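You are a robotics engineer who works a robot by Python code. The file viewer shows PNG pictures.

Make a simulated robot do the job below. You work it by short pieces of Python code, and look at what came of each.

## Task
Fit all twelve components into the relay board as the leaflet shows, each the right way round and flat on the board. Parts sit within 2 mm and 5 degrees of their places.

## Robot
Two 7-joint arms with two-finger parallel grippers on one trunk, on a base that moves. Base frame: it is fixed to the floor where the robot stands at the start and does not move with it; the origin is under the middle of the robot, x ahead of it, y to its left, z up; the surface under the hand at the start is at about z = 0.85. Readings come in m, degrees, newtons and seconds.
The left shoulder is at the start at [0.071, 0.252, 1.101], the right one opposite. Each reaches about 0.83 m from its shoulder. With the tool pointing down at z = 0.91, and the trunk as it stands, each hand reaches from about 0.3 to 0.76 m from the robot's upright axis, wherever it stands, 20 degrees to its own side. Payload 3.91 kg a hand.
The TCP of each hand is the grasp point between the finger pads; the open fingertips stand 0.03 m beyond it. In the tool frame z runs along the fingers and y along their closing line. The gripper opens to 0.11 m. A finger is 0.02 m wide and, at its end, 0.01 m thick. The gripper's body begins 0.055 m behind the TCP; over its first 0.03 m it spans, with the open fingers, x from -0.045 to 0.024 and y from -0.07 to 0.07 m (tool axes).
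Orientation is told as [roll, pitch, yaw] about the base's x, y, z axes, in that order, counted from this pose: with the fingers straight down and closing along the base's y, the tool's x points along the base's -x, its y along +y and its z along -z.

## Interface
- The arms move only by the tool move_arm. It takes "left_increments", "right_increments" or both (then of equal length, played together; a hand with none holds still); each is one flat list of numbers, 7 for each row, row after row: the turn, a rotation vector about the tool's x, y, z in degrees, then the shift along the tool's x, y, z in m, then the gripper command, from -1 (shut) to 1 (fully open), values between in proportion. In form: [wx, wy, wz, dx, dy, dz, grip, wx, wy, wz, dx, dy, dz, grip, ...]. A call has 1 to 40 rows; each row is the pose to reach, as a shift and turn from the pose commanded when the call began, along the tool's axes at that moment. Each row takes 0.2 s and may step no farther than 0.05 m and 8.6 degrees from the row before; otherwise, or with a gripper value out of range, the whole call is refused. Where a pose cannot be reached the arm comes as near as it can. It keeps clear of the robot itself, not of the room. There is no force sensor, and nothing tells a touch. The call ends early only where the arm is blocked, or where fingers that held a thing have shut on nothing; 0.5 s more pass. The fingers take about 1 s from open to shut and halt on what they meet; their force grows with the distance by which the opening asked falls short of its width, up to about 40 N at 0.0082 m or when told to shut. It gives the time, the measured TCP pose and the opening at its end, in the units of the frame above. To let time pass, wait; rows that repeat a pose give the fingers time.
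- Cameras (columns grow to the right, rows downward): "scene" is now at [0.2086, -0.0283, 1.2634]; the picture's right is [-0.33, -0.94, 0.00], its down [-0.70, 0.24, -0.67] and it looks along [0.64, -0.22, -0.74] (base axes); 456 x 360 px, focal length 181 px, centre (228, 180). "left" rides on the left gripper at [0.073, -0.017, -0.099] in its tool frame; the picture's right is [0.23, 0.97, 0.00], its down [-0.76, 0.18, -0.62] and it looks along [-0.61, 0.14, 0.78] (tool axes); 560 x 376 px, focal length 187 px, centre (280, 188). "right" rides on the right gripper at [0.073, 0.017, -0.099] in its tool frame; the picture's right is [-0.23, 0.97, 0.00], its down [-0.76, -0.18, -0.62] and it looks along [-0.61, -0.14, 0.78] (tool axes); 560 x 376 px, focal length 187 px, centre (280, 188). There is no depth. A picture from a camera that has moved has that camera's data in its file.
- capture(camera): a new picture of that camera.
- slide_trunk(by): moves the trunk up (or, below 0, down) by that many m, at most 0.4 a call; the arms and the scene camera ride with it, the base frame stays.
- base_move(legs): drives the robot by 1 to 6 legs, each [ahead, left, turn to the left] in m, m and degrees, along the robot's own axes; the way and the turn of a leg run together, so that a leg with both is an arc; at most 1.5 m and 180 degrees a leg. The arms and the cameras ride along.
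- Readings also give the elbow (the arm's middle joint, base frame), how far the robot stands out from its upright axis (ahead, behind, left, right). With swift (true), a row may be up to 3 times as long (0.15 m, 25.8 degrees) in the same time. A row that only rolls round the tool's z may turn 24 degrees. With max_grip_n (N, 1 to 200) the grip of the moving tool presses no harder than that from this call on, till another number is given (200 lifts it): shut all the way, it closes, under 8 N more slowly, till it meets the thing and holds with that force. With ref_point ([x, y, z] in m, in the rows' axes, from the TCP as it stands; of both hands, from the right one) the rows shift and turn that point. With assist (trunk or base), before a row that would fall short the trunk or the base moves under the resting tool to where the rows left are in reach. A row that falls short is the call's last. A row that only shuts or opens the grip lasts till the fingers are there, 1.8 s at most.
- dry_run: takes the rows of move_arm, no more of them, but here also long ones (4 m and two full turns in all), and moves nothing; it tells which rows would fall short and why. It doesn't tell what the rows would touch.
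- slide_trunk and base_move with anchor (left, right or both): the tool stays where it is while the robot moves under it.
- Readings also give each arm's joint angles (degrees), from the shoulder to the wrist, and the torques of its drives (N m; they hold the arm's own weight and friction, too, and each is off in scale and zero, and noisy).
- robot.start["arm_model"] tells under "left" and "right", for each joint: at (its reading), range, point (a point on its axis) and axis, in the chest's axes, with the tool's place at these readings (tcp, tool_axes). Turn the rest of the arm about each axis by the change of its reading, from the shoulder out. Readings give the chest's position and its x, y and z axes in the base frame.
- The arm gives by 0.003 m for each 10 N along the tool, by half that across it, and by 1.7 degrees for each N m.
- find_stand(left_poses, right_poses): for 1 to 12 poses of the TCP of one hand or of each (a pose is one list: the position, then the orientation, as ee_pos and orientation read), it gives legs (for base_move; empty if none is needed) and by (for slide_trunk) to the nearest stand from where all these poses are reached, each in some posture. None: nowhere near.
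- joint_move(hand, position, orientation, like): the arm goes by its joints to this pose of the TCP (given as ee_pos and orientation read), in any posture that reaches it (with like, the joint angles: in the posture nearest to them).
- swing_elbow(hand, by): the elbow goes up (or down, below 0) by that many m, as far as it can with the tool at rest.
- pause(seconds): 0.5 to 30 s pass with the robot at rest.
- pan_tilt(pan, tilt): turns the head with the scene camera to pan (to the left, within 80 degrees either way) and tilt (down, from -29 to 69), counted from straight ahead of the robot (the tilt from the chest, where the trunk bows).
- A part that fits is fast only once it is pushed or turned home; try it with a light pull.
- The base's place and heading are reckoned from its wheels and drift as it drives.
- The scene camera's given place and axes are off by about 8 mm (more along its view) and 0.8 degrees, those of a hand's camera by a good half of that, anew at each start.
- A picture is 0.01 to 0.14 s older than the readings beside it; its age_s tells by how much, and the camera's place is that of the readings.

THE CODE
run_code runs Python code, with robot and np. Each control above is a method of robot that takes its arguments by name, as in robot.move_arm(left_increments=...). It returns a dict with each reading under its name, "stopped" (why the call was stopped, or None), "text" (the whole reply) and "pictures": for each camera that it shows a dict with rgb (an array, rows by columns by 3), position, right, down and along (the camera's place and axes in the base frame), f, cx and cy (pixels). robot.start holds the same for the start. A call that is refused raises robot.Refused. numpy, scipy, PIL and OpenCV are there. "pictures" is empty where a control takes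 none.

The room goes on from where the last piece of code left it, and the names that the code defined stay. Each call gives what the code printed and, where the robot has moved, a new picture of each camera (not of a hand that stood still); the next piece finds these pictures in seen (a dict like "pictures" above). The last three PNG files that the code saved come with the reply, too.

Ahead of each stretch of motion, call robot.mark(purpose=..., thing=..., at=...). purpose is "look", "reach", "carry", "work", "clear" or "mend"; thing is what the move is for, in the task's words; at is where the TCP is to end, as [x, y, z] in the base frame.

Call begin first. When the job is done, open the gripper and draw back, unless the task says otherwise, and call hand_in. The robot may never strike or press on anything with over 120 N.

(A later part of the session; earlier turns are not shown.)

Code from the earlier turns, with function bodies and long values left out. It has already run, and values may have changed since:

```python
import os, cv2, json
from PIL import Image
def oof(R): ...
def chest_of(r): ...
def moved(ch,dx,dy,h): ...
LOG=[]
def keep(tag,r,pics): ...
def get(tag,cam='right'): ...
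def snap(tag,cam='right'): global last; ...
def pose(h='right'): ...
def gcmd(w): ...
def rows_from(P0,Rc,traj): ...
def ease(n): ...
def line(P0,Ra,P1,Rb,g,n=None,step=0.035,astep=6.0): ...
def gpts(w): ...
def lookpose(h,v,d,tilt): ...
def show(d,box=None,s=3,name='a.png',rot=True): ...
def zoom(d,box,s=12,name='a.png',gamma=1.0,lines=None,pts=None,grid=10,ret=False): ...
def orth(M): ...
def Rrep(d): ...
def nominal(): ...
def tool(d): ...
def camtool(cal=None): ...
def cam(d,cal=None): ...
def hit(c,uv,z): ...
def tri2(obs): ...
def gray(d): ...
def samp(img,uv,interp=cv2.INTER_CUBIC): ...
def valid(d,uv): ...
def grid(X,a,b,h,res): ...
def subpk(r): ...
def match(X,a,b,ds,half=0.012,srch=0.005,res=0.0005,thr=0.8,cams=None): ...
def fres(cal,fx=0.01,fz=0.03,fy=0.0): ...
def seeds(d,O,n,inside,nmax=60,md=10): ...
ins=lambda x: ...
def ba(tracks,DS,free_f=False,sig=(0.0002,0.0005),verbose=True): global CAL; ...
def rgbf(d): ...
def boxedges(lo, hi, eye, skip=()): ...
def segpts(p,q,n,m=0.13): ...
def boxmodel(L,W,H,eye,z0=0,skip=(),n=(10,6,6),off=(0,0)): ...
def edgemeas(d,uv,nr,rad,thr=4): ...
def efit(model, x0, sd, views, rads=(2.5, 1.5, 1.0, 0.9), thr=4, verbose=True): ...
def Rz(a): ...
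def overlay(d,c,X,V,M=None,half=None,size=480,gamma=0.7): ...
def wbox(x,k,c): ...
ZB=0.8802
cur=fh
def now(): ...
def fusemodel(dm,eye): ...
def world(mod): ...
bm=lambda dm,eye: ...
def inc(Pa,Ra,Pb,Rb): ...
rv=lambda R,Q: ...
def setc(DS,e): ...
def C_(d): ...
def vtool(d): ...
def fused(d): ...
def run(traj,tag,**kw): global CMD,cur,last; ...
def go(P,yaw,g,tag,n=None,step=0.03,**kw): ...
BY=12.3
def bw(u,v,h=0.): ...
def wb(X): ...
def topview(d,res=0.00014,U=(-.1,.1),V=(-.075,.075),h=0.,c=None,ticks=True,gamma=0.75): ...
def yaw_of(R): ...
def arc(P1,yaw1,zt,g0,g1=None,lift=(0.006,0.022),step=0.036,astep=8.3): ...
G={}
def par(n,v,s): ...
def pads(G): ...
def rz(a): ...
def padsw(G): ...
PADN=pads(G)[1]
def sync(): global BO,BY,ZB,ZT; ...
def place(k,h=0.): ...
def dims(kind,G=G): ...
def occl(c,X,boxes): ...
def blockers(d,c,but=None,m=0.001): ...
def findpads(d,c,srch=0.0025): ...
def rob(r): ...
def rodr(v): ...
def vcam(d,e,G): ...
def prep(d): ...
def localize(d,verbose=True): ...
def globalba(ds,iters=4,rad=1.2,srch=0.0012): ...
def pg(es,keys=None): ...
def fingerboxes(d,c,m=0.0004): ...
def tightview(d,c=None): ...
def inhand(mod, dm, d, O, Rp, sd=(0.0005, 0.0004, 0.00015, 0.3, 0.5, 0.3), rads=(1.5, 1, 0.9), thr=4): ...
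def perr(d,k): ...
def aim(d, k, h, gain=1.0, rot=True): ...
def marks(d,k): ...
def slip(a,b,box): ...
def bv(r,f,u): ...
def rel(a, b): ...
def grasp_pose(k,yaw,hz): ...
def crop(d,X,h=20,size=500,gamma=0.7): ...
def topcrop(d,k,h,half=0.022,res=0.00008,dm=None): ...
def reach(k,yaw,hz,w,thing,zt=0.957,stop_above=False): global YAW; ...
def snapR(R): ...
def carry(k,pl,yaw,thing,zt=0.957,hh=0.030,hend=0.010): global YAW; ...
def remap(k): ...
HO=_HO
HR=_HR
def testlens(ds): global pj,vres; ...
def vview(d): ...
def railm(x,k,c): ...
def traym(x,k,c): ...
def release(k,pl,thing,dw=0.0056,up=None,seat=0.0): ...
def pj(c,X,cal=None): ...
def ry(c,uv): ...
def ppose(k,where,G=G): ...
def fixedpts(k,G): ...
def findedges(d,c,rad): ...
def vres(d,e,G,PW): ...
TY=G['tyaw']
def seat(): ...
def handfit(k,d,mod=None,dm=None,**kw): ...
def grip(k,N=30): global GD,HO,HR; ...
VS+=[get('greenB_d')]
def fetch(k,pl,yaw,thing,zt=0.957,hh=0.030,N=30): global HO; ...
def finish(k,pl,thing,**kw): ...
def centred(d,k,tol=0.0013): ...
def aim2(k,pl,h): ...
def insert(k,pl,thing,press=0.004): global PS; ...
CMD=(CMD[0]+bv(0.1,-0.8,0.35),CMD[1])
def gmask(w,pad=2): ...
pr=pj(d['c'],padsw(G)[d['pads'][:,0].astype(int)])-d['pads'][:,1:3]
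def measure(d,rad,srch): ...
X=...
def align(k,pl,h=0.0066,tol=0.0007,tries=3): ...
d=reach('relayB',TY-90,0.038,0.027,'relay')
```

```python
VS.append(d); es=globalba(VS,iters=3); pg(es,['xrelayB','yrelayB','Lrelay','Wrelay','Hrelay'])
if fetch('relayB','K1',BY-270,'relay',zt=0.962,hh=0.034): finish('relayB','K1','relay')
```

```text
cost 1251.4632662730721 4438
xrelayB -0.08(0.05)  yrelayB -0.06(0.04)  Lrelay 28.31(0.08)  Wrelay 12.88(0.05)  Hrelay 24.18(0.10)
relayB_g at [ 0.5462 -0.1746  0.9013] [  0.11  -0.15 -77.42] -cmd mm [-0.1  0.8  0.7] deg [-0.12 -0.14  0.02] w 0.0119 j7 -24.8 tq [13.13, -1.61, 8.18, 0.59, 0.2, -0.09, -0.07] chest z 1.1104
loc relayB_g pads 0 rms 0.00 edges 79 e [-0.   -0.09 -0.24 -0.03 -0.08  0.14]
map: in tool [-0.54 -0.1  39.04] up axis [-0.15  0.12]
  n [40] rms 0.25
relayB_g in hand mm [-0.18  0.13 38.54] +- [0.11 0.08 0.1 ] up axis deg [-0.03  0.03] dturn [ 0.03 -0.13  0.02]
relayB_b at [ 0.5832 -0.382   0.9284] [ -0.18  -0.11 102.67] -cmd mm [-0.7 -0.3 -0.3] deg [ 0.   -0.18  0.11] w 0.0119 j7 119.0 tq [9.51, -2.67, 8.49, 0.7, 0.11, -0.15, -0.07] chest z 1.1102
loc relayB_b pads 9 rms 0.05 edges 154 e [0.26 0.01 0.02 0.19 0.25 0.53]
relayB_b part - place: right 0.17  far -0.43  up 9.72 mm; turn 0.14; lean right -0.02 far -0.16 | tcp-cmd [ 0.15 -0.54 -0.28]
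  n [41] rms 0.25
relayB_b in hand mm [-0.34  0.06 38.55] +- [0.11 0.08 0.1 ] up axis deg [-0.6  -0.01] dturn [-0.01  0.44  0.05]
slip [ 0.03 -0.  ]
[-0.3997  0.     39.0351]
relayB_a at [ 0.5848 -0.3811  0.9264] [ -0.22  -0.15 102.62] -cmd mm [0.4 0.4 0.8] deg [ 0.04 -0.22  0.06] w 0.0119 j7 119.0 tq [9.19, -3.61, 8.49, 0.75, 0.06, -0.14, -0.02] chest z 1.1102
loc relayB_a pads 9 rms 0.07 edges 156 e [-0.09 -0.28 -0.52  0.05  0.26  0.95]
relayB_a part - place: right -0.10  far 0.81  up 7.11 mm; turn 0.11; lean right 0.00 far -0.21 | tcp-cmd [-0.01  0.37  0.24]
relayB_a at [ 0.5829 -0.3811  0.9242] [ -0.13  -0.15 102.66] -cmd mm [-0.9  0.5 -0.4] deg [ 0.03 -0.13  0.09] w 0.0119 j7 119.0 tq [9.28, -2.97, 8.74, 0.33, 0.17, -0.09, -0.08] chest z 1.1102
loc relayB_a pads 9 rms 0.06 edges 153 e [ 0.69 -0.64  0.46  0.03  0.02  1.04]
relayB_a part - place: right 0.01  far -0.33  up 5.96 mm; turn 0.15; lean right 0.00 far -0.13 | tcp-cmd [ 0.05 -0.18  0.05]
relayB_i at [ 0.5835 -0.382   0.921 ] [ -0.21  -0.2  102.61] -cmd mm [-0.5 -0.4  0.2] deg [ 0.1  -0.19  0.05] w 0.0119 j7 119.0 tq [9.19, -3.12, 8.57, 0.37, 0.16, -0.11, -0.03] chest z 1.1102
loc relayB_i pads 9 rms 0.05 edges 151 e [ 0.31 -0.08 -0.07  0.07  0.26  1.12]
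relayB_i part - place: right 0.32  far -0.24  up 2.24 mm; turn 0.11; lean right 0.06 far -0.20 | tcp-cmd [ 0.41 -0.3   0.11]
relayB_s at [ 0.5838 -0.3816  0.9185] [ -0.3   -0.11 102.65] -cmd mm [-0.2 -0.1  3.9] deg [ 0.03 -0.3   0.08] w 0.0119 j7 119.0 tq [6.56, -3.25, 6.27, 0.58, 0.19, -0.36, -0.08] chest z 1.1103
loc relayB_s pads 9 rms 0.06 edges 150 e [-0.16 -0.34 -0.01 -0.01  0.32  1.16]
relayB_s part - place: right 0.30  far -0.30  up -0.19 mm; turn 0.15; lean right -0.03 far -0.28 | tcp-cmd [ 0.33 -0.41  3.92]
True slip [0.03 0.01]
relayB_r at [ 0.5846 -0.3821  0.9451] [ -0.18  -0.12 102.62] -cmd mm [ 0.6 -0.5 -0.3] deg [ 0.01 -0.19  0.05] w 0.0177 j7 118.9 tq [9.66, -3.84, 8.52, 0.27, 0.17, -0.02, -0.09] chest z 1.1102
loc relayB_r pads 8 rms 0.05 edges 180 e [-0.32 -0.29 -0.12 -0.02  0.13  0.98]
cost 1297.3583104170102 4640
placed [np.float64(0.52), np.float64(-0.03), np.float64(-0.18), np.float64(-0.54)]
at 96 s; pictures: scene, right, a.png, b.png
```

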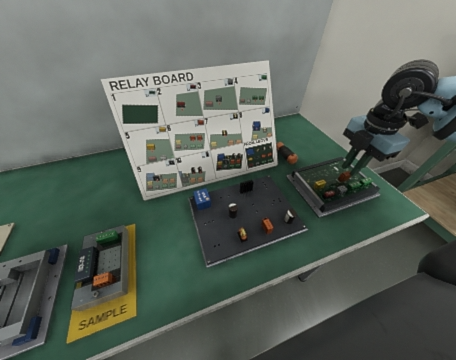

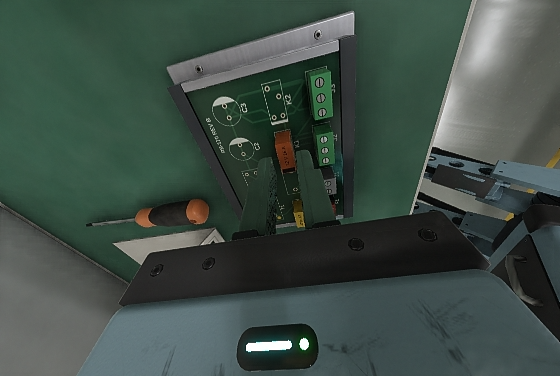

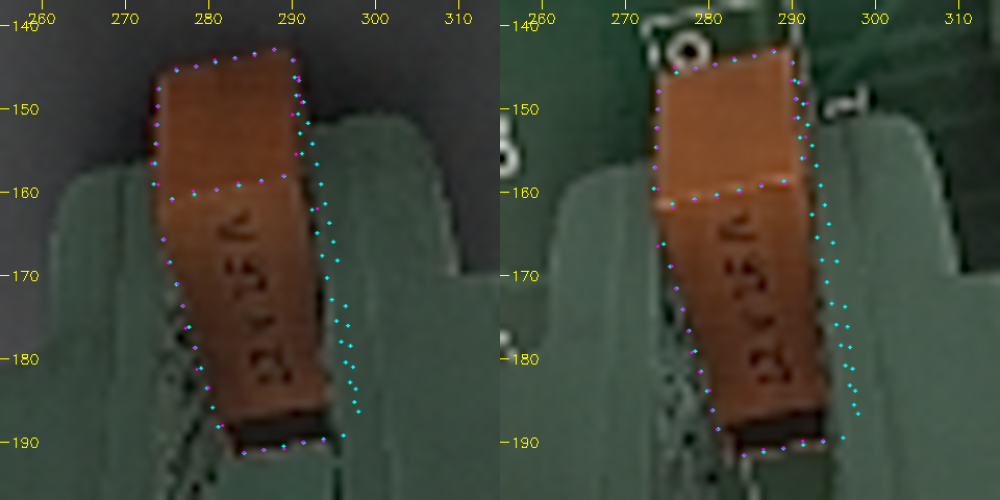

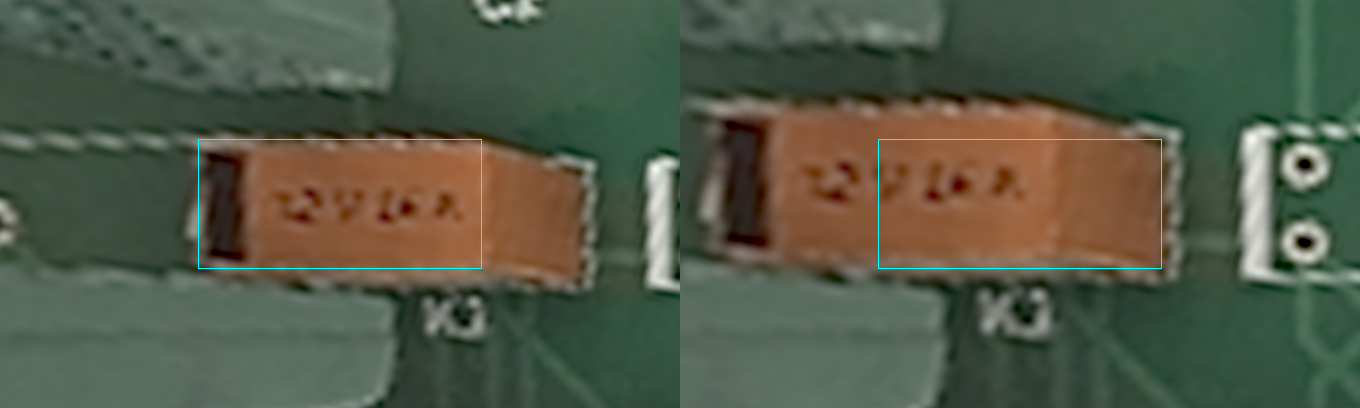

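```python
def align(k,pl,h=0.0066,tol=0.0007,tries=3):
    for i in range(tries):
        P,R=aim2(k,pl,h)
        if i==0: P[:2]=CMD[0][:2]+0.55*(P-CMD[0])[:2]
        d=run([((CMD[0]+P*2)/3,R,-1),(P,R,-1)] if i==0 else [(P,R,-1)],k+'_a'); d['hz']=HO[2]; localize(d); X,yw=perr(d,pl)
        if np.linalg.norm((X-place(pl))[:2])<tol: return True
        h-=0.0006
    return False
par('Lrelay',.0288,.0003)
d=reach('relayA',TY-180,0.038,0.027,'relay',zt=0.962)
if centred(d,'relayA'):
    VS.append(d); es=globalba(VS,iters=3); pg(es,['xrelayA','yrelayA','Lrelay','Wrelay','Hrelay'])
    if fetch('relayA','K2',BY-90,'relay',zt=0.966,hh=0.040): finish('relayA','K2','relay')
```

```text
relayA_d at [ 0.4716 -0.1279  0.8998] [  -0.06   -0.05 -167.51] -cmd mm [-0.5  0.6 -0.7] deg [ 0.05  0.06 -0.07] w 0.0267 j7 83.3 tq [12.52, -1.4, 7.42, 0.76, 0.11, -0.15, 0.01] chest z 1.1105
loc relayA_d pads 0 rms 0.00 edges 84 e [ 0.53 -0.23  0.41  0.43  0.01  0.12]
part in tool [-0.06  0.37 37.7 ] tool [  -0.08   -0.05 -167.5 ]
cost 1312.167814171964 4728
xrelayA 0.03(0.04)  yrelayA -0.18(0.04)  Lrelay 28.55(0.07)  Wrelay 12.89(0.05)  Hrelay 24.22(0.09)
relayA_g at [ 0.4716 -0.1281  0.8999] [  -0.06   -0.04 -167.54] -cmd mm [-0.5  0.4 -0.6] deg [ 0.05  0.06 -0.1 ] w 0.0123 j7 83.3 tq [12.6, -1.23, 7.28, 0.57, 0.18, -0.08, -0.04] chest z 1.1105
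loc relayA_g pads 0 rms 0.00 edges 58 e [ 0.31  0.03  0.39  0.1  -0.18  0.28]
map: in tool [ 0.21  0.51 38.21] up axis [-0.03 -0.07]
  n [41] rms 0.27
relayA_g in hand mm [ 0.27 -0.06 37.69] +- [0.13 0.08 0.1 ] up axis deg [-0.6  -0.06] dturn [-0.06  0.57  0.  ]
relayA_b at [ 0.5926 -0.4202  0.9284] [  0.05  -0.21 -77.52] -cmd mm [0.4 0.2 0.4] deg [-0.17 -0.09 -0.09] w 0.0123 j7 -67.8 tq [9.08, -1.87, 8.53, 0.85, 0.1, -0.18, 0.01] chest z 1.11
loc relayA_b pads 10 rms 0.03 edges 178 e [-0.43 -0.31 -0.45 -0.04  0.4   0.39]
relayA_b part - place: right 0.19  far -0.02  up 9.99 mm; turn -0.07; lean right -0.18 far -0.03 | tcp-cmd [ 0.07 -0.04 -0.01]
  n [41] rms 0.32
relayA_b in hand mm [ 0.43  0.24 37.71] +- [0.13 0.08 0.1 ] up axis deg [-0.62 -0.07] dturn [-0.07  0.59 -0.03]
slip [-0.05 -0.08]
[ 0.2781  0.     38.2057]
relayA_a at [ 0.5921 -0.4209  0.9251] [  0.07  -0.22 -77.55] -cmd mm [-0.4 -0.6  0.5] deg [-0.17 -0.11 -0.13] w 0.0123 j7 -67.8 tq [8.89, -2.25, 8.38, 0.77, 0.06, -0.19, -0.03] chest z 1.11
loc relayA_a pads 10 rms 0.03 edges 177 e [ 0.08  0.5  -0.05  0.03  0.46  0.64]
relayA_a part - place: right 0.06  far -0.52  up 7.06 mm; turn -0.09; lean right -0.18 far -0.05 | tcp-cmd [ 0.07 -0.33  0.45]
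relayA_i at [ 0.5923 -0.4195  0.9196] [  0.01  -0.34 -77.58] -cmd mm [-0.6  0.6 -0.2] deg [-0.3  -0.07 -0.15] w 0.0123 j7 -67.6 tq [8.75, -3.08, 8.45, 1.27, 0.33, -0.2, 0.01] chest z 1.11
loc relayA_i pads 9 rms 0.05 edges 178 e [ 0.16 -0.64  0.38  0.08  0.75  0.74]
relayA_i part - place: right -0.03  far -0.20  up 2.02 mm; turn -0.11; lean right -0.30 far 0.04 | tcp-cmd [-0.04 -0.4   0.14]
relayA_s at [ 0.5925 -0.4204  0.9176] [  0.19  -0.14 -77.54] -cmd mm [-0.4 -0.3  3.8] deg [-0.06 -0.21 -0.12] w 0.0123 j7 -67.9 tq [5.93, -2.71, 6.27, 0.84, 0.39, -0.59, -0.06] chest z 1.1105
loc relayA_s pads 9 rms 0.06 edges 179 e [ 0.03  0.07  0.19 -0.03  0.57  0.7 ]
relayA_s part - place: right -0.02  far -0.10  up -0.16 mm; turn -0.08; lean right -0.10 far -0.16 | tcp-cmd [ 0.11 -0.43  3.98]
True slip [-0.    0.03]
relayA_r at [ 0.5932 -0.4199  0.9455] [  0.15  -0.1  -77.59] -cmd mm [0.2 0.2 0. ] deg [-0.03 -0.16 -0.16] w 0.0181 j7 -67.8 tq [9.01, -2.94, 8.62, 0.35, 0.19, -0.12, -0.03] chest z 1.111
loc relayA_r pads 10 rms 0.06 edges 203 e [-0.06 -0.38 -0.36 -0.25  0.47  0.72]
cost 1424.9731580050038 4957
placed [np.float64(-0.1), np.float64(0.12), np.float64(-0.15), np.float64(0.4)]
at 109 s; pictures: scene, right, a.png, b.png
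```

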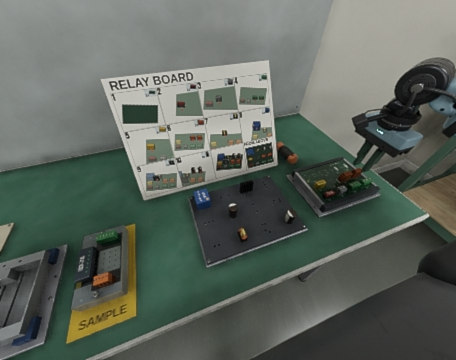

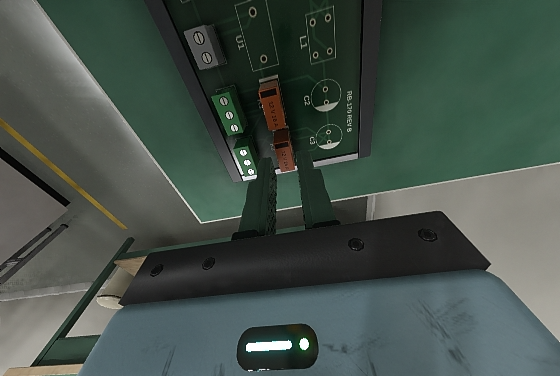

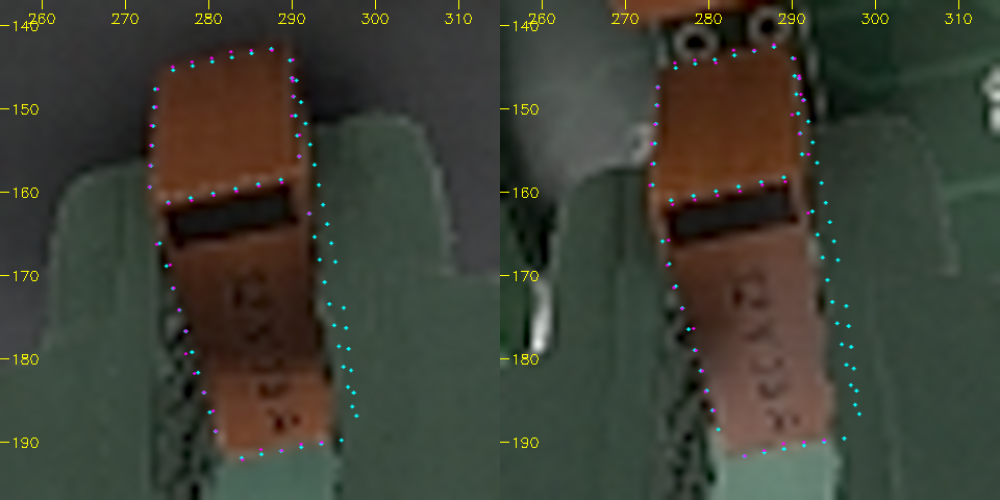

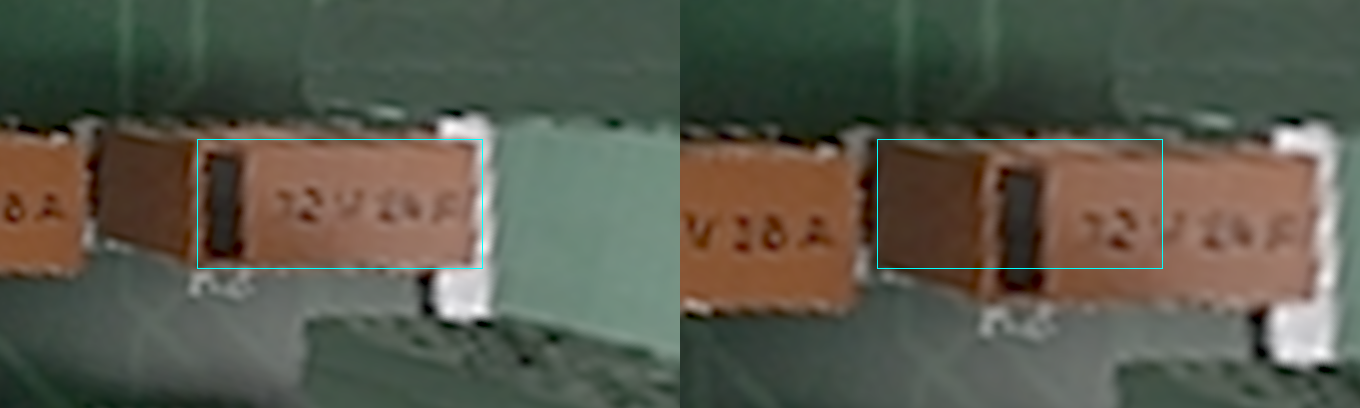

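```python
def wire(d,O,R,lo,hi,col=(0,255,255)):
    c=C_(d); return [(pj(c,O+R@p),pj(c,O+R@q),col) for p,q,v,_ in boxedges(np.array(lo),np.array(hi),(c[0]-O)@R) if v]
def cropw(d,X,h,size,lines,gamma=0.5):
    uv=pj(C_(d),X); x0=int(np.clip(uv[0]-h,0,560-2*h));y0=int(np.clip(uv[1]-h,0,376-2*h))
    return cv2.resize(zoom(d,(x0,y0,x0+2*h,y0+2*h),max(2,size//(2*h)),gamma=gamma,ret=True,lines=lines),(size,size))
O,R=ppose('choke','tray'); O=O-seat()
ims=[cropw(get(t),O+[0,0,.012],h,520,wire(get(t),O,R,(-.013,-.008,0),(.013,.008,.004))) for t,h in(('fuse_h',28),('fuse_p',38),('fuse_g',42),('yellow_d',28),('relayA_d',32),('relayA_g',32))]
Image.fromarray(np.vstack([np.hstack(ims[:3]),np.hstack(ims[3:])])).save('a.png')
```

```text
at 109 s; pictures: a.png
```

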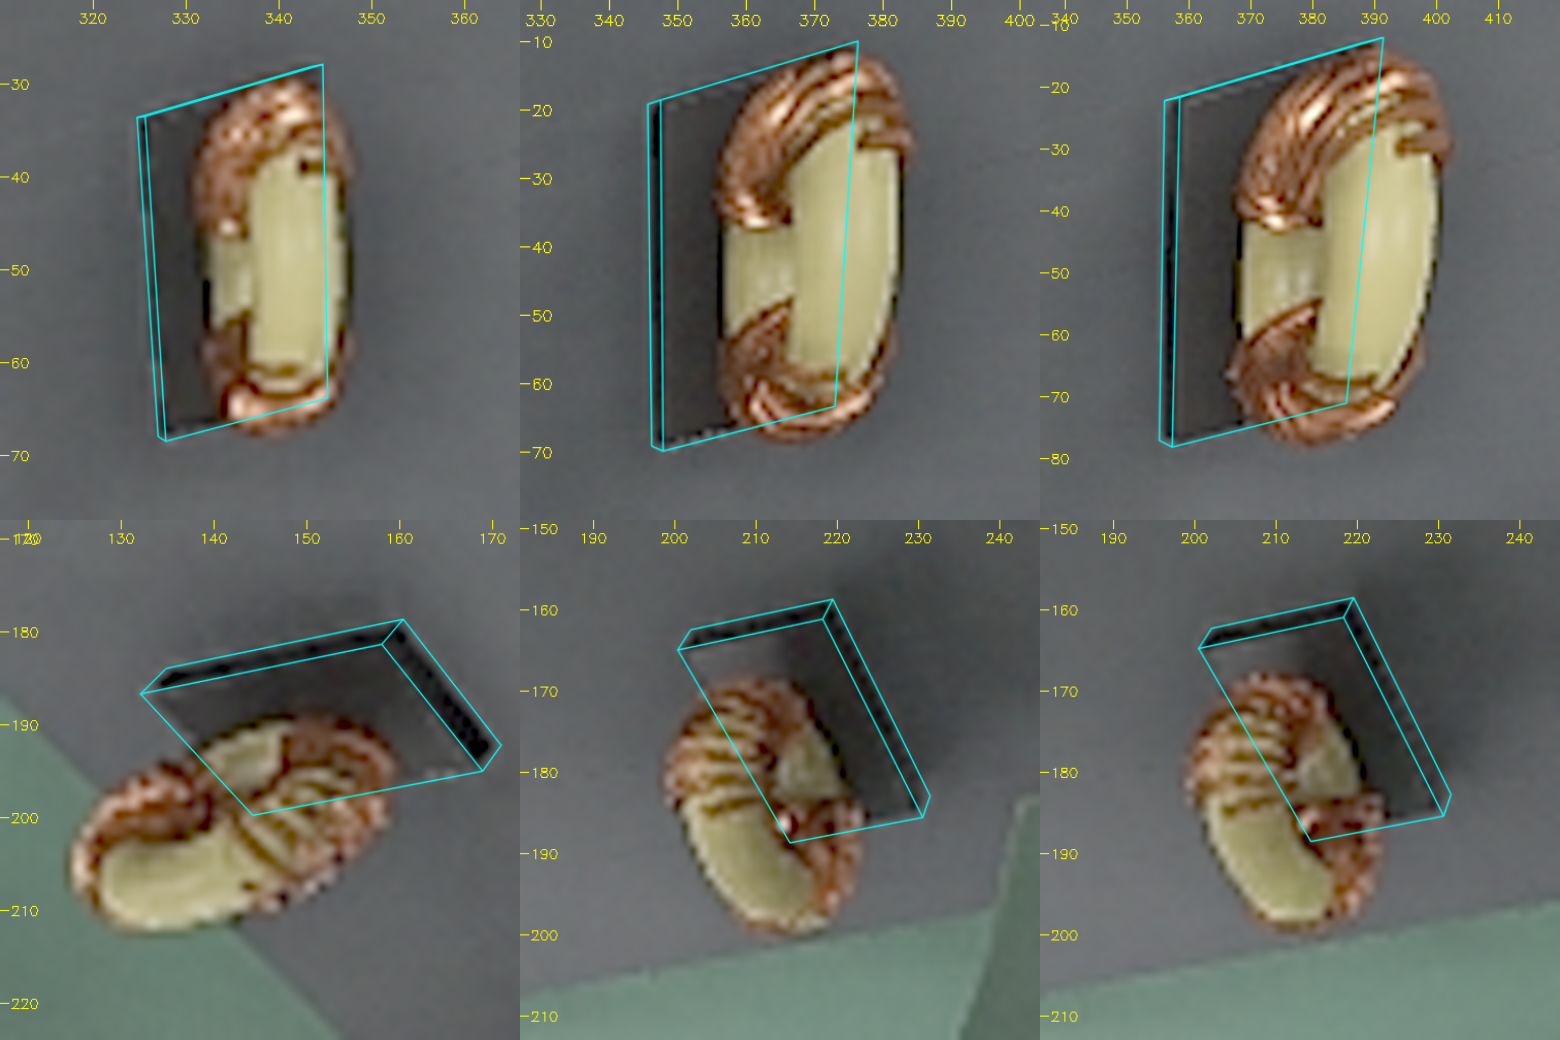

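```python
for k in('choke','sink','capA','capB'): par('x'+k,0,.00006);par('y'+k,-.00012,.00006)
d=reach('choke',TY,0.0362,0.027,'choke',zt=0.962)
O,R=ppose('choke','tray'); O=O-seat(); ims=[cropw(d,O+[0,0,.012],35,700,wire(d,O,R,(-.013,-.008,0),(.013,.008,.004)))]
if centred(d,'choke'):
    g=grip('choke',25); ims.append(cropw(g,O+[0,0,.012],35,700,wire(g,O,R,(-.013,-.008,0),(.013,.008,.004))))
    print(slip(d,g,(280,160,290,185)))
Image.fromarray(np.hstack(ims)).save('a.png')
```

```text
choke_d at [ 0.4577 -0.0674  0.8984] [-0.07 -0.09 12.62] -cmd mm [-1.   0.5 -0.4] deg [-0.05 -0.11  0.05] w 0.0271 j7 -88.7 tq [13.29, -0.82, 7.64, 0.6, 0.12, -0.19, -0.06] chest z 1.1111
loc choke_d pads 0 rms 0.00 edges 170 e [ 0.47 -0.92  0.3  -0.86 -0.06 -0.59]
part in tool [-0.61  0.39 36.14] tool [-0.12 -0.09 12.58]
choke_g at [ 0.4577 -0.0674  0.8983] [-0.07 -0.09 12.62] -cmd mm [-1.   0.5 -0.5] deg [-0.05 -0.1   0.05] w 0.009 j7 -88.7 tq [13.48, -0.83, 7.48, 0.52, 0.18, -0.11, -0.04] chest z 1.1111
loc choke_g pads 0 rms 0.00 edges 167 e [ 0.49 -0.9   0.25 -0.7  -0.14 -0.48]
map: in tool [-0.58  0.34 36.45] up axis [-0.09 -0.11]
[0.03 0.08]
at 114 s; pictures: scene, right, a.png
```

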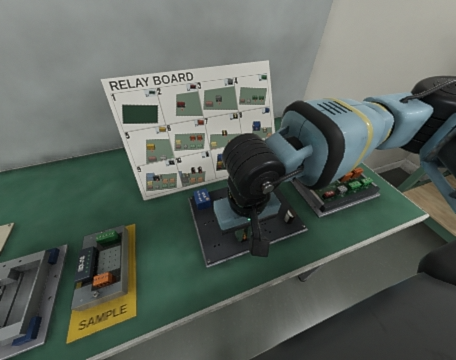

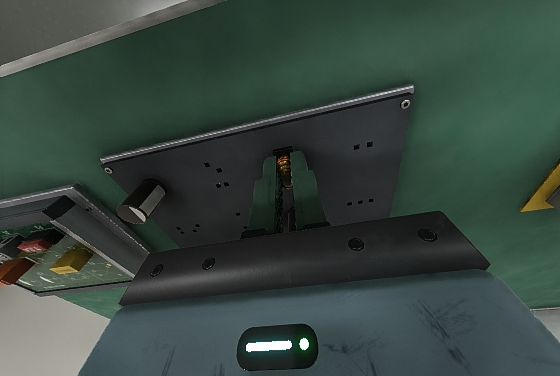

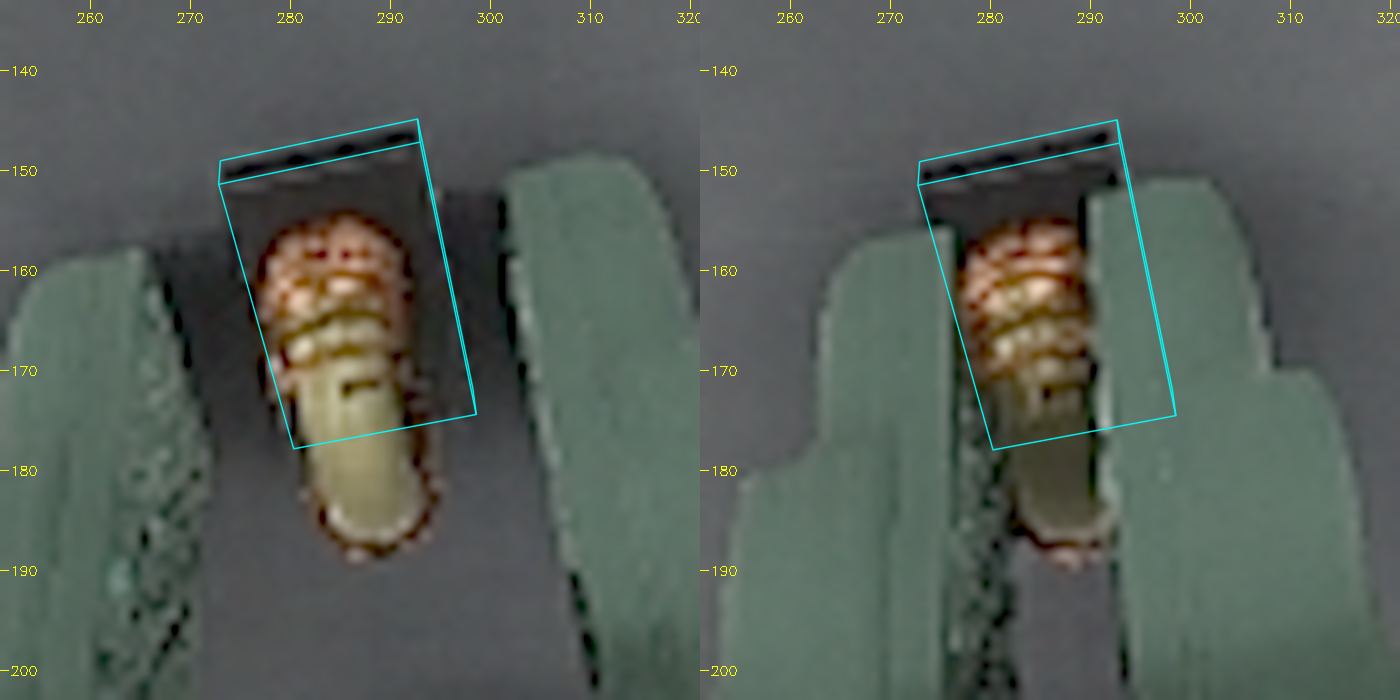

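```python
HO[1]=0.00015
d=carry('choke','L1',BY-90,'choke',0.964,0.036); sl=slip(GD,d,(279,156,289,174)); print('slip',sl)
def handwire(d,lo,hi,h=35):
    Pt,Rt=vtool(d); return cropw(d,Pt+Rt@(HO-[0,0,.012]),h,700,wire(d,Pt+Rt@HO,Rt@HR,lo,hi))
Image.fromarray(handwire(d,(-.013,-.008,0),(.013,.008,.004))).save('a.png')
if sl is not None and np.abs(sl).max()<0.3 and align('choke','L1'): finish('choke','L1','choke')
```

```text
choke_b at [ 0.6175 -0.3408  0.9261] [ -0.15   0.01 -77.59] -cmd mm [-0.2 -0.7 -0.1] deg [ 0.06  0.17 -0.17] w 0.0089 j7 -57.4 tq [11.47, -2.34, 8.59, 0.44, 0.13, -0.14, -0.09] chest z 1.1123
loc choke_b pads 6 rms 0.06 edges 188 e [ 0.21 -0.04  0.28 -0.11  0.31 -0.32]
choke_b part - place: right 0.63  far -0.24  up 10.17 mm; turn -0.19; lean right 0.09 far 0.17 | tcp-cmd [ 0.69 -0.13  0.17]
slip [0.59 0.31]
at 118 s; pictures: scene, right, a.png
```

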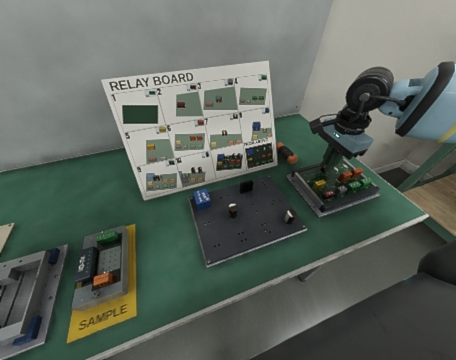

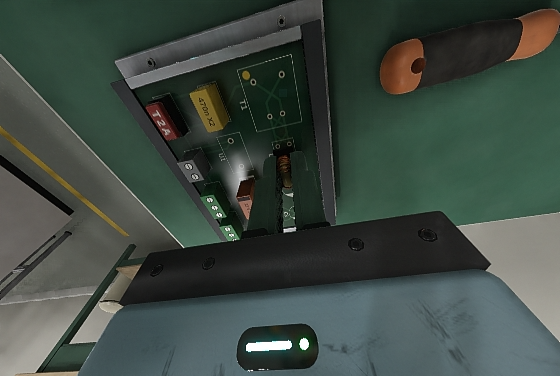

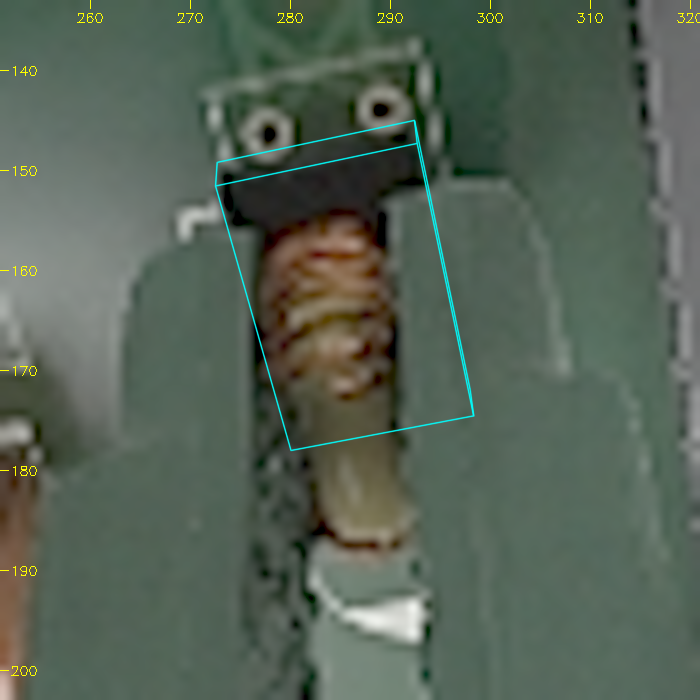

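```python
Image.fromarray(np.hstack([zoom(a,(266,136,300,194),18,gamma=0.5,ret=True,grid=5) for a in(GD,cur)])).save('a.png')
c=camtool()
for a in(get('choke_d'),GD,cur):
    xs=np.arange(.017,.008,-.0003); ys=np.r_[np.linspace(-.002,.002,9)]
    X=np.stack(np.broadcast_arrays(xs[:,None]+HO[0],ys[None]+HO[1],HO[2]),-1); pr=samp(rgbf(a),pj(c,X)).mean(1)
    print(a['tag'],pr[:,1].round().astype(int))
print((xs*1e3).round(1))
```

```text
choke_d [30 30 29 29 29 28 27 27 27 26 27 28 29 28 23 15  7  2  1  5 12 18 20 16 11  7  7  8  8  8  9]
choke_g [33 32 32 31 31 30 30 30 30 29 29 30 32 31 27 19 11  5  3  5 11 16 18 15 11  8  7  7  8  8  8]
choke_b [25 24 23 22 22 23 24 25 25 23 22 20 18 16 14 13 12 12 12 11  9  7  5  4  4  5  5  5  6  6  6]
[17.  16.7 16.4 16.1 15.8 15.5 15.2 14.9 14.6 14.3 14.  13.7 13.4 13.1 12.8 12.5 12.2 11.9 11.6 11.3 11.  10.7 10.4 10.1  9.8  9.5  9.2  8.9  8.6  8.3  8. ]
at 118 s; pictures: a.png
```

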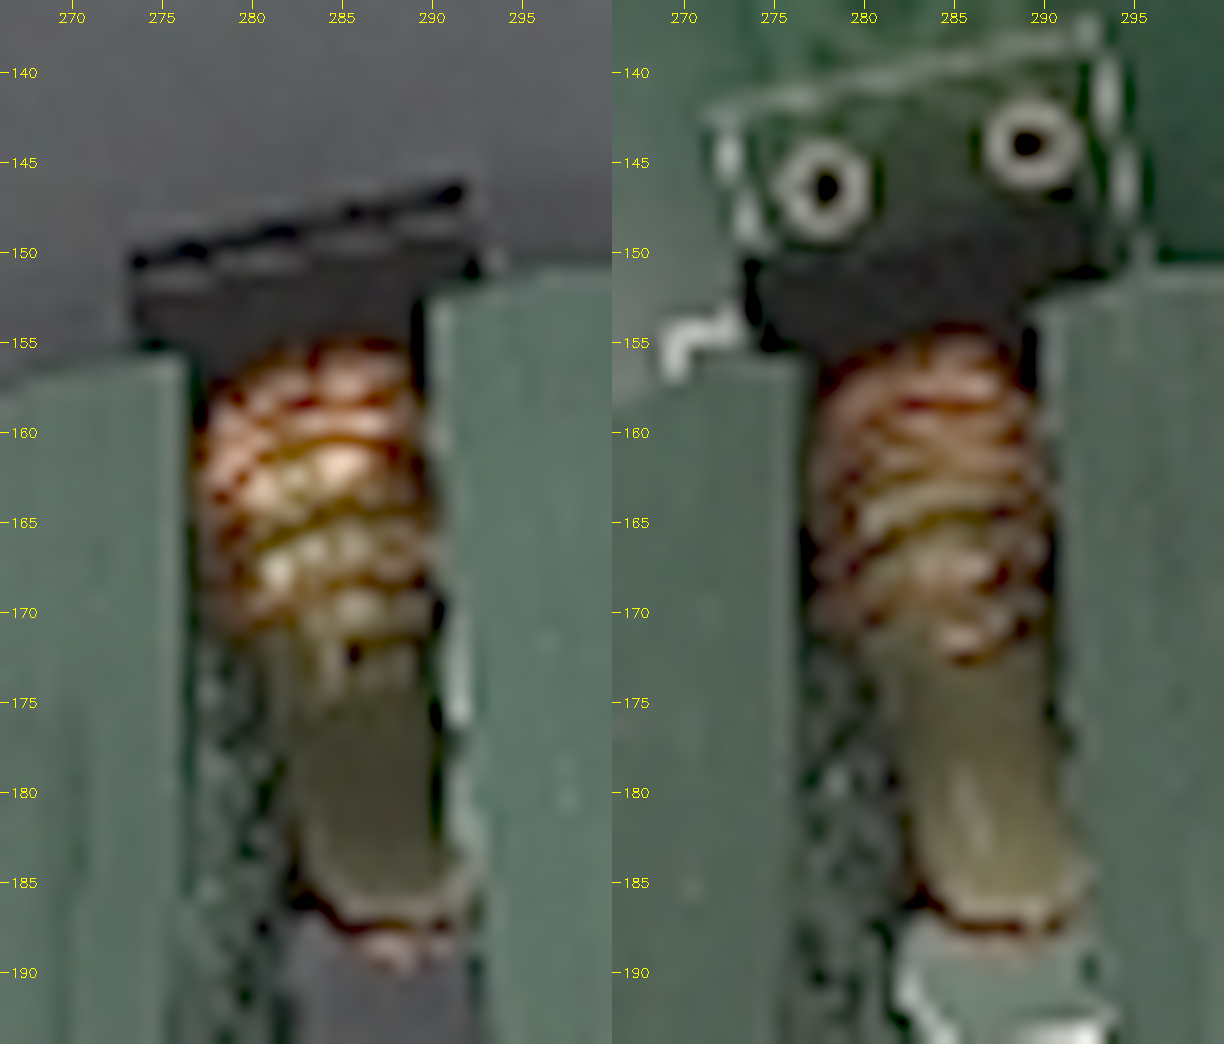

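```python
if align('choke','L1'): finish('choke','L1','choke')
O,R=ppose('choke','L1'); O=O-seat(); Image.fromarray(cropw(cur,O+[0,0,.012],35,700,wire(cur,O,R,(-.013,-.008,0),(.013,.008,.004)))).save('b.png')
```

```text
choke_a at [ 0.6178 -0.3395  0.9223] [ -0.22  -0.01 -77.64] -cmd mm [ 0.   0.3 -0.4] deg [ 0.03  0.23 -0.22] w 0.0089 j7 -57.2 tq [11.57, -2.71, 8.59, 0.63, 0.12, -0.17, 0.01] chest z 1.1123
loc choke_a pads 6 rms 0.07 edges 186 e [ 0.2  -0.54  0.04 -0.13  0.24  0.36]
choke_a part - place: right -0.08  far 0.12  up 6.11 mm; turn -0.20; lean right 0.07 far 0.24 | tcp-cmd [ 0.31  0.14 -0.32]
choke_i at [ 0.6178 -0.3396  0.9173] [ -0.21  -0.04 -77.65] -cmd mm [ 0.1  0.1 -1.3] deg [-0.    0.21 -0.23] w 0.0089 j7 -57.2 tq [11.5, -1.85, 8.59, 0.49, 0.14, -0.18, -0.03] chest z 1.1123
loc choke_i pads 6 rms 0.04 edges 181 e [ 0.19 -0.31  0.76 -0.11  0.51  0.68]
choke_i part - place: right -0.09  far 0.14  up 1.86 mm; turn -0.19; lean right 0.04 far 0.24 | tcp-cmd [ 0.31  0.22 -0.53]
choke_s at [ 0.6171 -0.3397  0.9155] [  0.01  -0.1  -77.59] -cmd mm [-0.6 -0.   2.7] deg [-0.01 -0.01 -0.17] w 0.0089 j7 -57.2 tq [9.41, -2.74, 7.04, 0.64, 0.29, -0.27, -0.03] chest z 1.1123
loc choke_s pads 6 rms 0.04 edges 178 e [ 0.94 -0.17  0.51 -0.16  0.43 -0.02]
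choke_s part - place: right -0.12  far 0.33  up -0.22 mm; turn -0.17; lean right -0.02 far 0.02 | tcp-cmd [0.24 0.27 3.25]
True slip [-0.05 -0.05]
choke_r at [ 0.6172 -0.3394  0.949 ] [  0.02  -0.05 -77.61] -cmd mm [-0.5  0.3 -0.9] deg [ 0.05 -0.01 -0.19] w 0.0148 j7 -57.2 tq [11.75, -3.21, 8.51, 0.18, 0.18, -0.07, -0.01] chest z 1.1124
loc choke_r pads 6 rms 0.05 edges 189 e [ 0.32 -1.26  0.3  -0.24  0.11 -0.19]
cost 1467.941382944674 5166
at 122 s; pictures: scene, right, b.png
```

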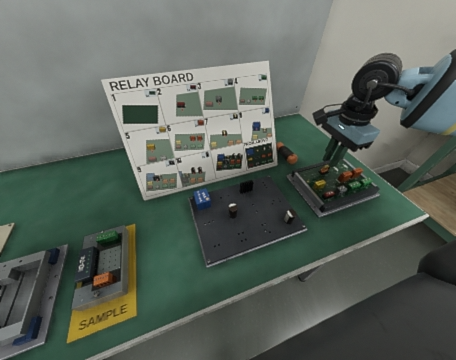

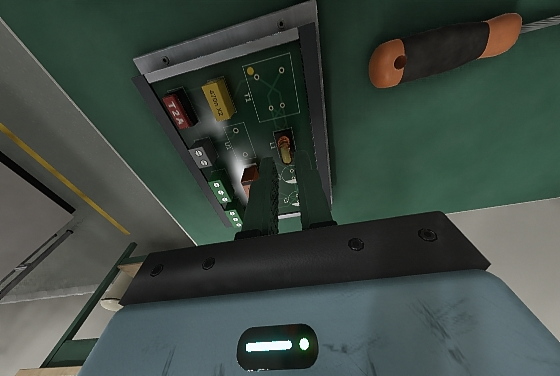

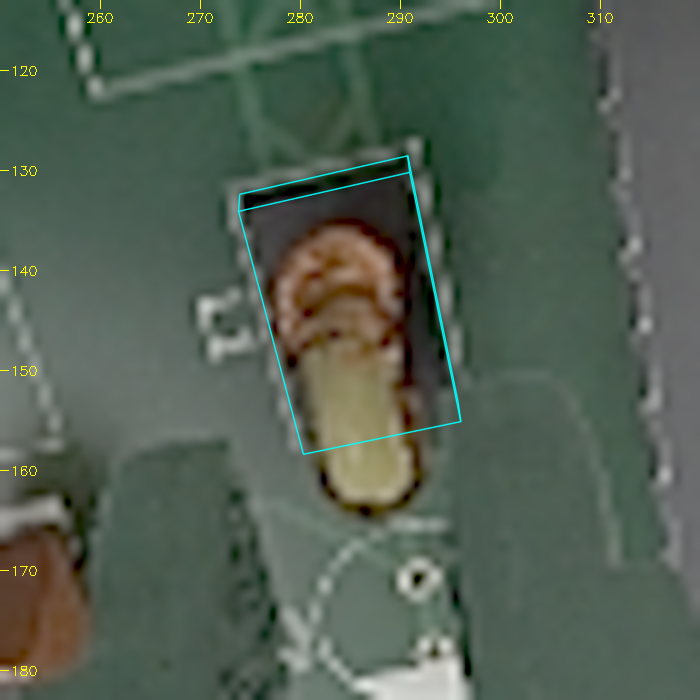

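```python
d=reach('trafo',TY,0.042,0.050,'transformer',zt=0.962)
if centred(d,'trafo'):
    VS.append(d); es=globalba(VS,iters=3); pg(es,['xtrafo','ytrafo','Ltrafo','Wtrafo','Htrafo'])
    if fetch('trafo','T1',BY-90,'transformer',zt=0.968,hh=0.034): finish('trafo','T1','transformer')
```

```text
trafo_d at [0.5661 0.0196 0.9039] [-0.29 -0.12 12.5 ] -cmd mm [-0.1 -0.  -0.6] deg [-0.26 -0.18 -0.06] w 0.0498 j7 -105.5 tq [17.02, -0.27, 8.61, 0.53, 0.16, -0.14, -0.02] chest z 1.111
loc trafo_d pads 0 rms 0.00 edges 79 e [-0.15 -0.18  0.22 -0.25  0.17 -0.1 ]
part in tool [-0.22  0.36 41.66] tool [-0.31 -0.11 12.5 ]
cost 1494.7689316598505 5261
xtrafo 0.01(0.04)  ytrafo -0.14(0.05)  Ltrafo 40.97(0.07)  Wtrafo 34.10(0.06)  Htrafo 31.04(0.06)
trafo_g at [0.566  0.0199 0.9042] [-0.18 -0.14 12.53] -cmd mm [-0.3  0.2 -0.3] deg [-0.14 -0.17 -0.03] w 0.0347 j7 -105.5 tq [16.68, -0.1, 8.87, 0.51, 0.12, -0.18, -0.07] chest z 1.111
loc trafo_g pads 0 rms 0.00 edges 44 e [-0.2  -0.51  0.23 -0.16  0.02 -0.06]
map: in tool [-0.46  0.31 42.44] up axis [-0.13 -0.18]
  n [50] rms 0.24
trafo_g in hand mm [-0.34  0.14 41.82] +- [0.11 0.09 0.09] up axis deg [0.27 0.02] dturn [ 0.02 -0.4   0.14]
trafo_b at [ 0.6065 -0.2939  0.932 ] [ -0.1   -0.26 -77.57] -cmd mm [-0.9  0.3 -0.2] deg [-0.14  0.07 -0.16] w 0.0347 j7 -49.2 tq [12.55, -3.04, 8.97, 0.16, 0.18, -0.16, 0.0] chest z 1.111
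loc trafo_b pads 0 rms 0.00 edges 79 e [ 0.22 -0.66  0.02 -0.05  0.08  0.19]
trafo_b part - place: right 0.28  far -0.79  up 9.83 mm; turn -0.15; lean right -0.13 far 0.10 | tcp-cmd [ 0.18 -0.71 -0.17]
  n [50] rms 0.26
trafo_b in hand mm [-0.35  0.07 41.85] +- [0.1  0.09 0.09] up axis deg [ 0.   -0.03] dturn [-0.03 -0.14  0.16]
slip [ 0.01 -0.04]
[-0.406  0.    42.441]
trafo_a at [ 0.6079 -0.2936  0.9284] [ -0.18  -0.24 -77.5 ] -cmd mm [-0.   0.4 -0.5] deg [-0.14  0.16 -0.09] w 0.0347 j7 -49.3 tq [12.64, -2.87, 8.87, -0.09, 0.12, -0.17, 0.01] chest z 1.111
loc trafo_a pads 0 rms 0.00 edges 77 e [-0.04 -0.12 -0.04 -0.01  0.11  0.03]
trafo_a part - place: right -0.36  far 0.16  up 6.23 mm; turn -0.09; lean right -0.10 far 0.19 | tcp-cmd [-0.26  0.01 -0.54]
trafo_i at [ 0.608  -0.2945  0.9252] [ -0.15  -0.24 -77.58] -cmd mm [-0.  -0.3  0.4] deg [-0.14  0.13 -0.16] w 0.0347 j7 -49.4 tq [12.5, -2.05, 8.86, 0.04, 0.16, -0.18, -0.06] chest z 1.111
loc trafo_i pads 0 rms 0.00 edges 76 e [ 0.17  0.18 -0.61 -0.02  0.09  0.05]
trafo_i part - place: right 0.31  far 0.32  up 2.41 mm; turn -0.16; lean right -0.11 far 0.16 | tcp-cmd [ 0.18  0.12 -0.23]
trafo_s at [ 0.6085 -0.2943  0.9222] [  0.08  -0.06 -77.6 ] -cmd mm [ 0.5 -0.1  3.8] deg [ 0.09 -0.07 -0.18] w 0.0347 j7 -49.5 tq [10.09, -2.28, 7.1, 0.67, 0.06, -0.49, 0.03] chest z 1.1111
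loc trafo_s pads 0 rms 0.00 edges 74 e [-0.51 -0.12 -0.1   0.01  0.02  0.15]
trafo_s part - place: right 0.20  far 0.33  up -0.06 mm; turn -0.17; lean right 0.07 far -0.08 | tcp-cmd [ 0.2  -0.06  3.71]
True slip [-0.  0.]
trafo_r at [ 0.6076 -0.2942  0.953 ] [  0.06  -0.14 -77.56] -cmd mm [-0.4  0.   0.4] deg [ 0.   -0.06 -0.15] w 0.0408 j7 -49.5 tq [12.26, -3.26, 8.51, -0.18, 0.21, -0.08, -0.05] chest z 1.111
loc trafo_r pads 1 rms 0.25 edges 120 e [ 0.07 -0.21 -0.18 -0.01 -0.18  0.47]
cost 1544.7129661612096 5389
placed [np.float64(0.05), np.float64(0.35), np.float64(-0.02), np.float64(-0.23)]
at 134 s; pictures: scene, right, a.png, b.png
```

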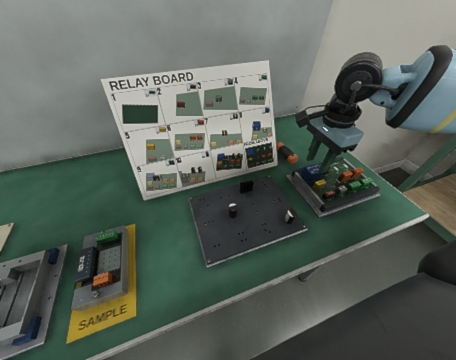

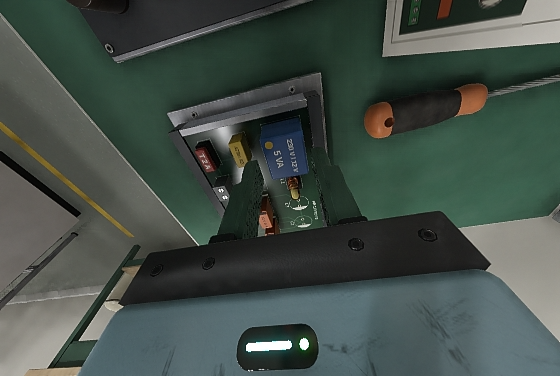

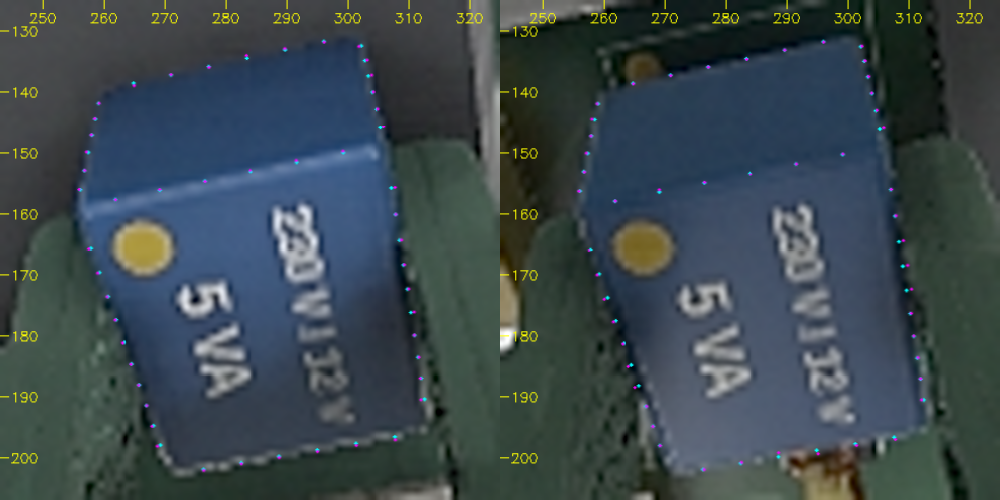

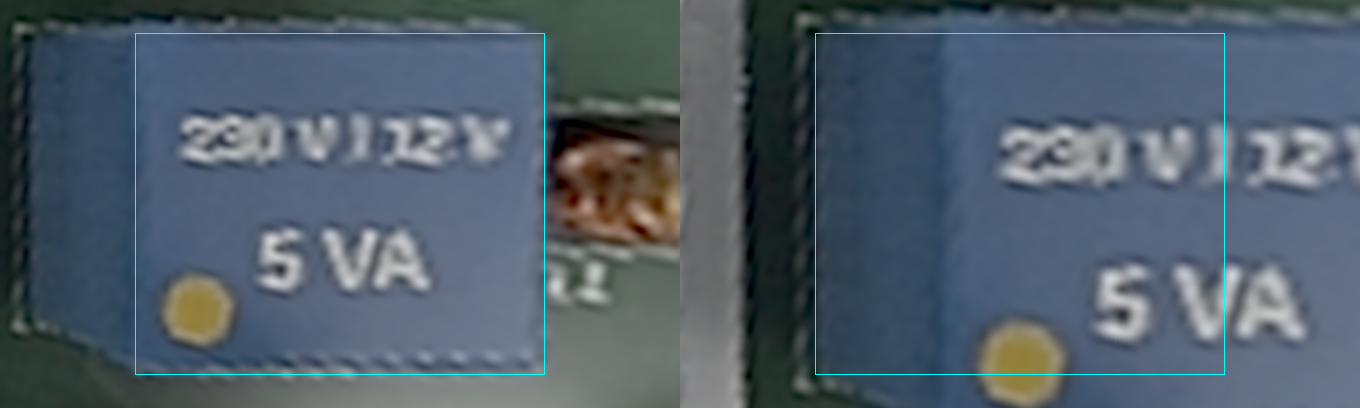

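```python
O,R=ppose('sink','tray'); O=O-seat()
def sinkwire(d,O,R,x): return wire(d,O,R,(-x[0]/2,x[1],0),(x[0]/2,x[2],x[3]))+wire(d,O,R,(-.005,x[1]-.0045,.006),(.005,x[1],.015),(255,0,255))
gB=get('greenB_d');c=C_(gB)
print('bottom',(hit(c,[(196,175.5),(233,168.3),(238,178.5)],O[2])-O)@R*1e3)
for H in(.030,.032,.034): print('top',H,((hit(c,[(177,205.5),(222.2,197.3),(228.5,209)],O[2]+H)-O)@R*1e3).round(1).tolist())
x=[.034,-.004,.009,.032]
ims=[cropw(get(t),O+[0,0,.016],h,520,sinkwire(get(t),O,R,x),0.4) for t,h in(('fuse_h',25),('greenB_d',36),('relayB_d',56))]
ims+=[cropw(get(t),O+[0,0,.016],h,520,[],0.4) for t,h in(('fuse_h',25),('greenB_d',36),('relayB_d',56))]
Image.fromarray(np.vstack([np.hstack(ims[:3]),np.hstack(ims[3:])])).save('a.png')
```

```text
bottom [[ 16.8589  -2.9345   0.    ]
 [-17.4958  -2.6027   0.    ]
 [-17.7539   8.3677   0.    ]]
top 0.03 [[24.4, 2.9, 30.0], [-13.1, 2.9, 30.0], [-12.9, 15.4, 30.0]]
top 0.032 [[22.5, 1.3, 32.0], [-14.4, 1.4, 32.0], [-14.1, 13.6, 32.0]]
top 0.034 [[20.6, -0.2, 34.0], [-15.6, -0.2, 34.0], [-15.3, 11.8, 34.0]]
at 134 s; pictures: a.png
```

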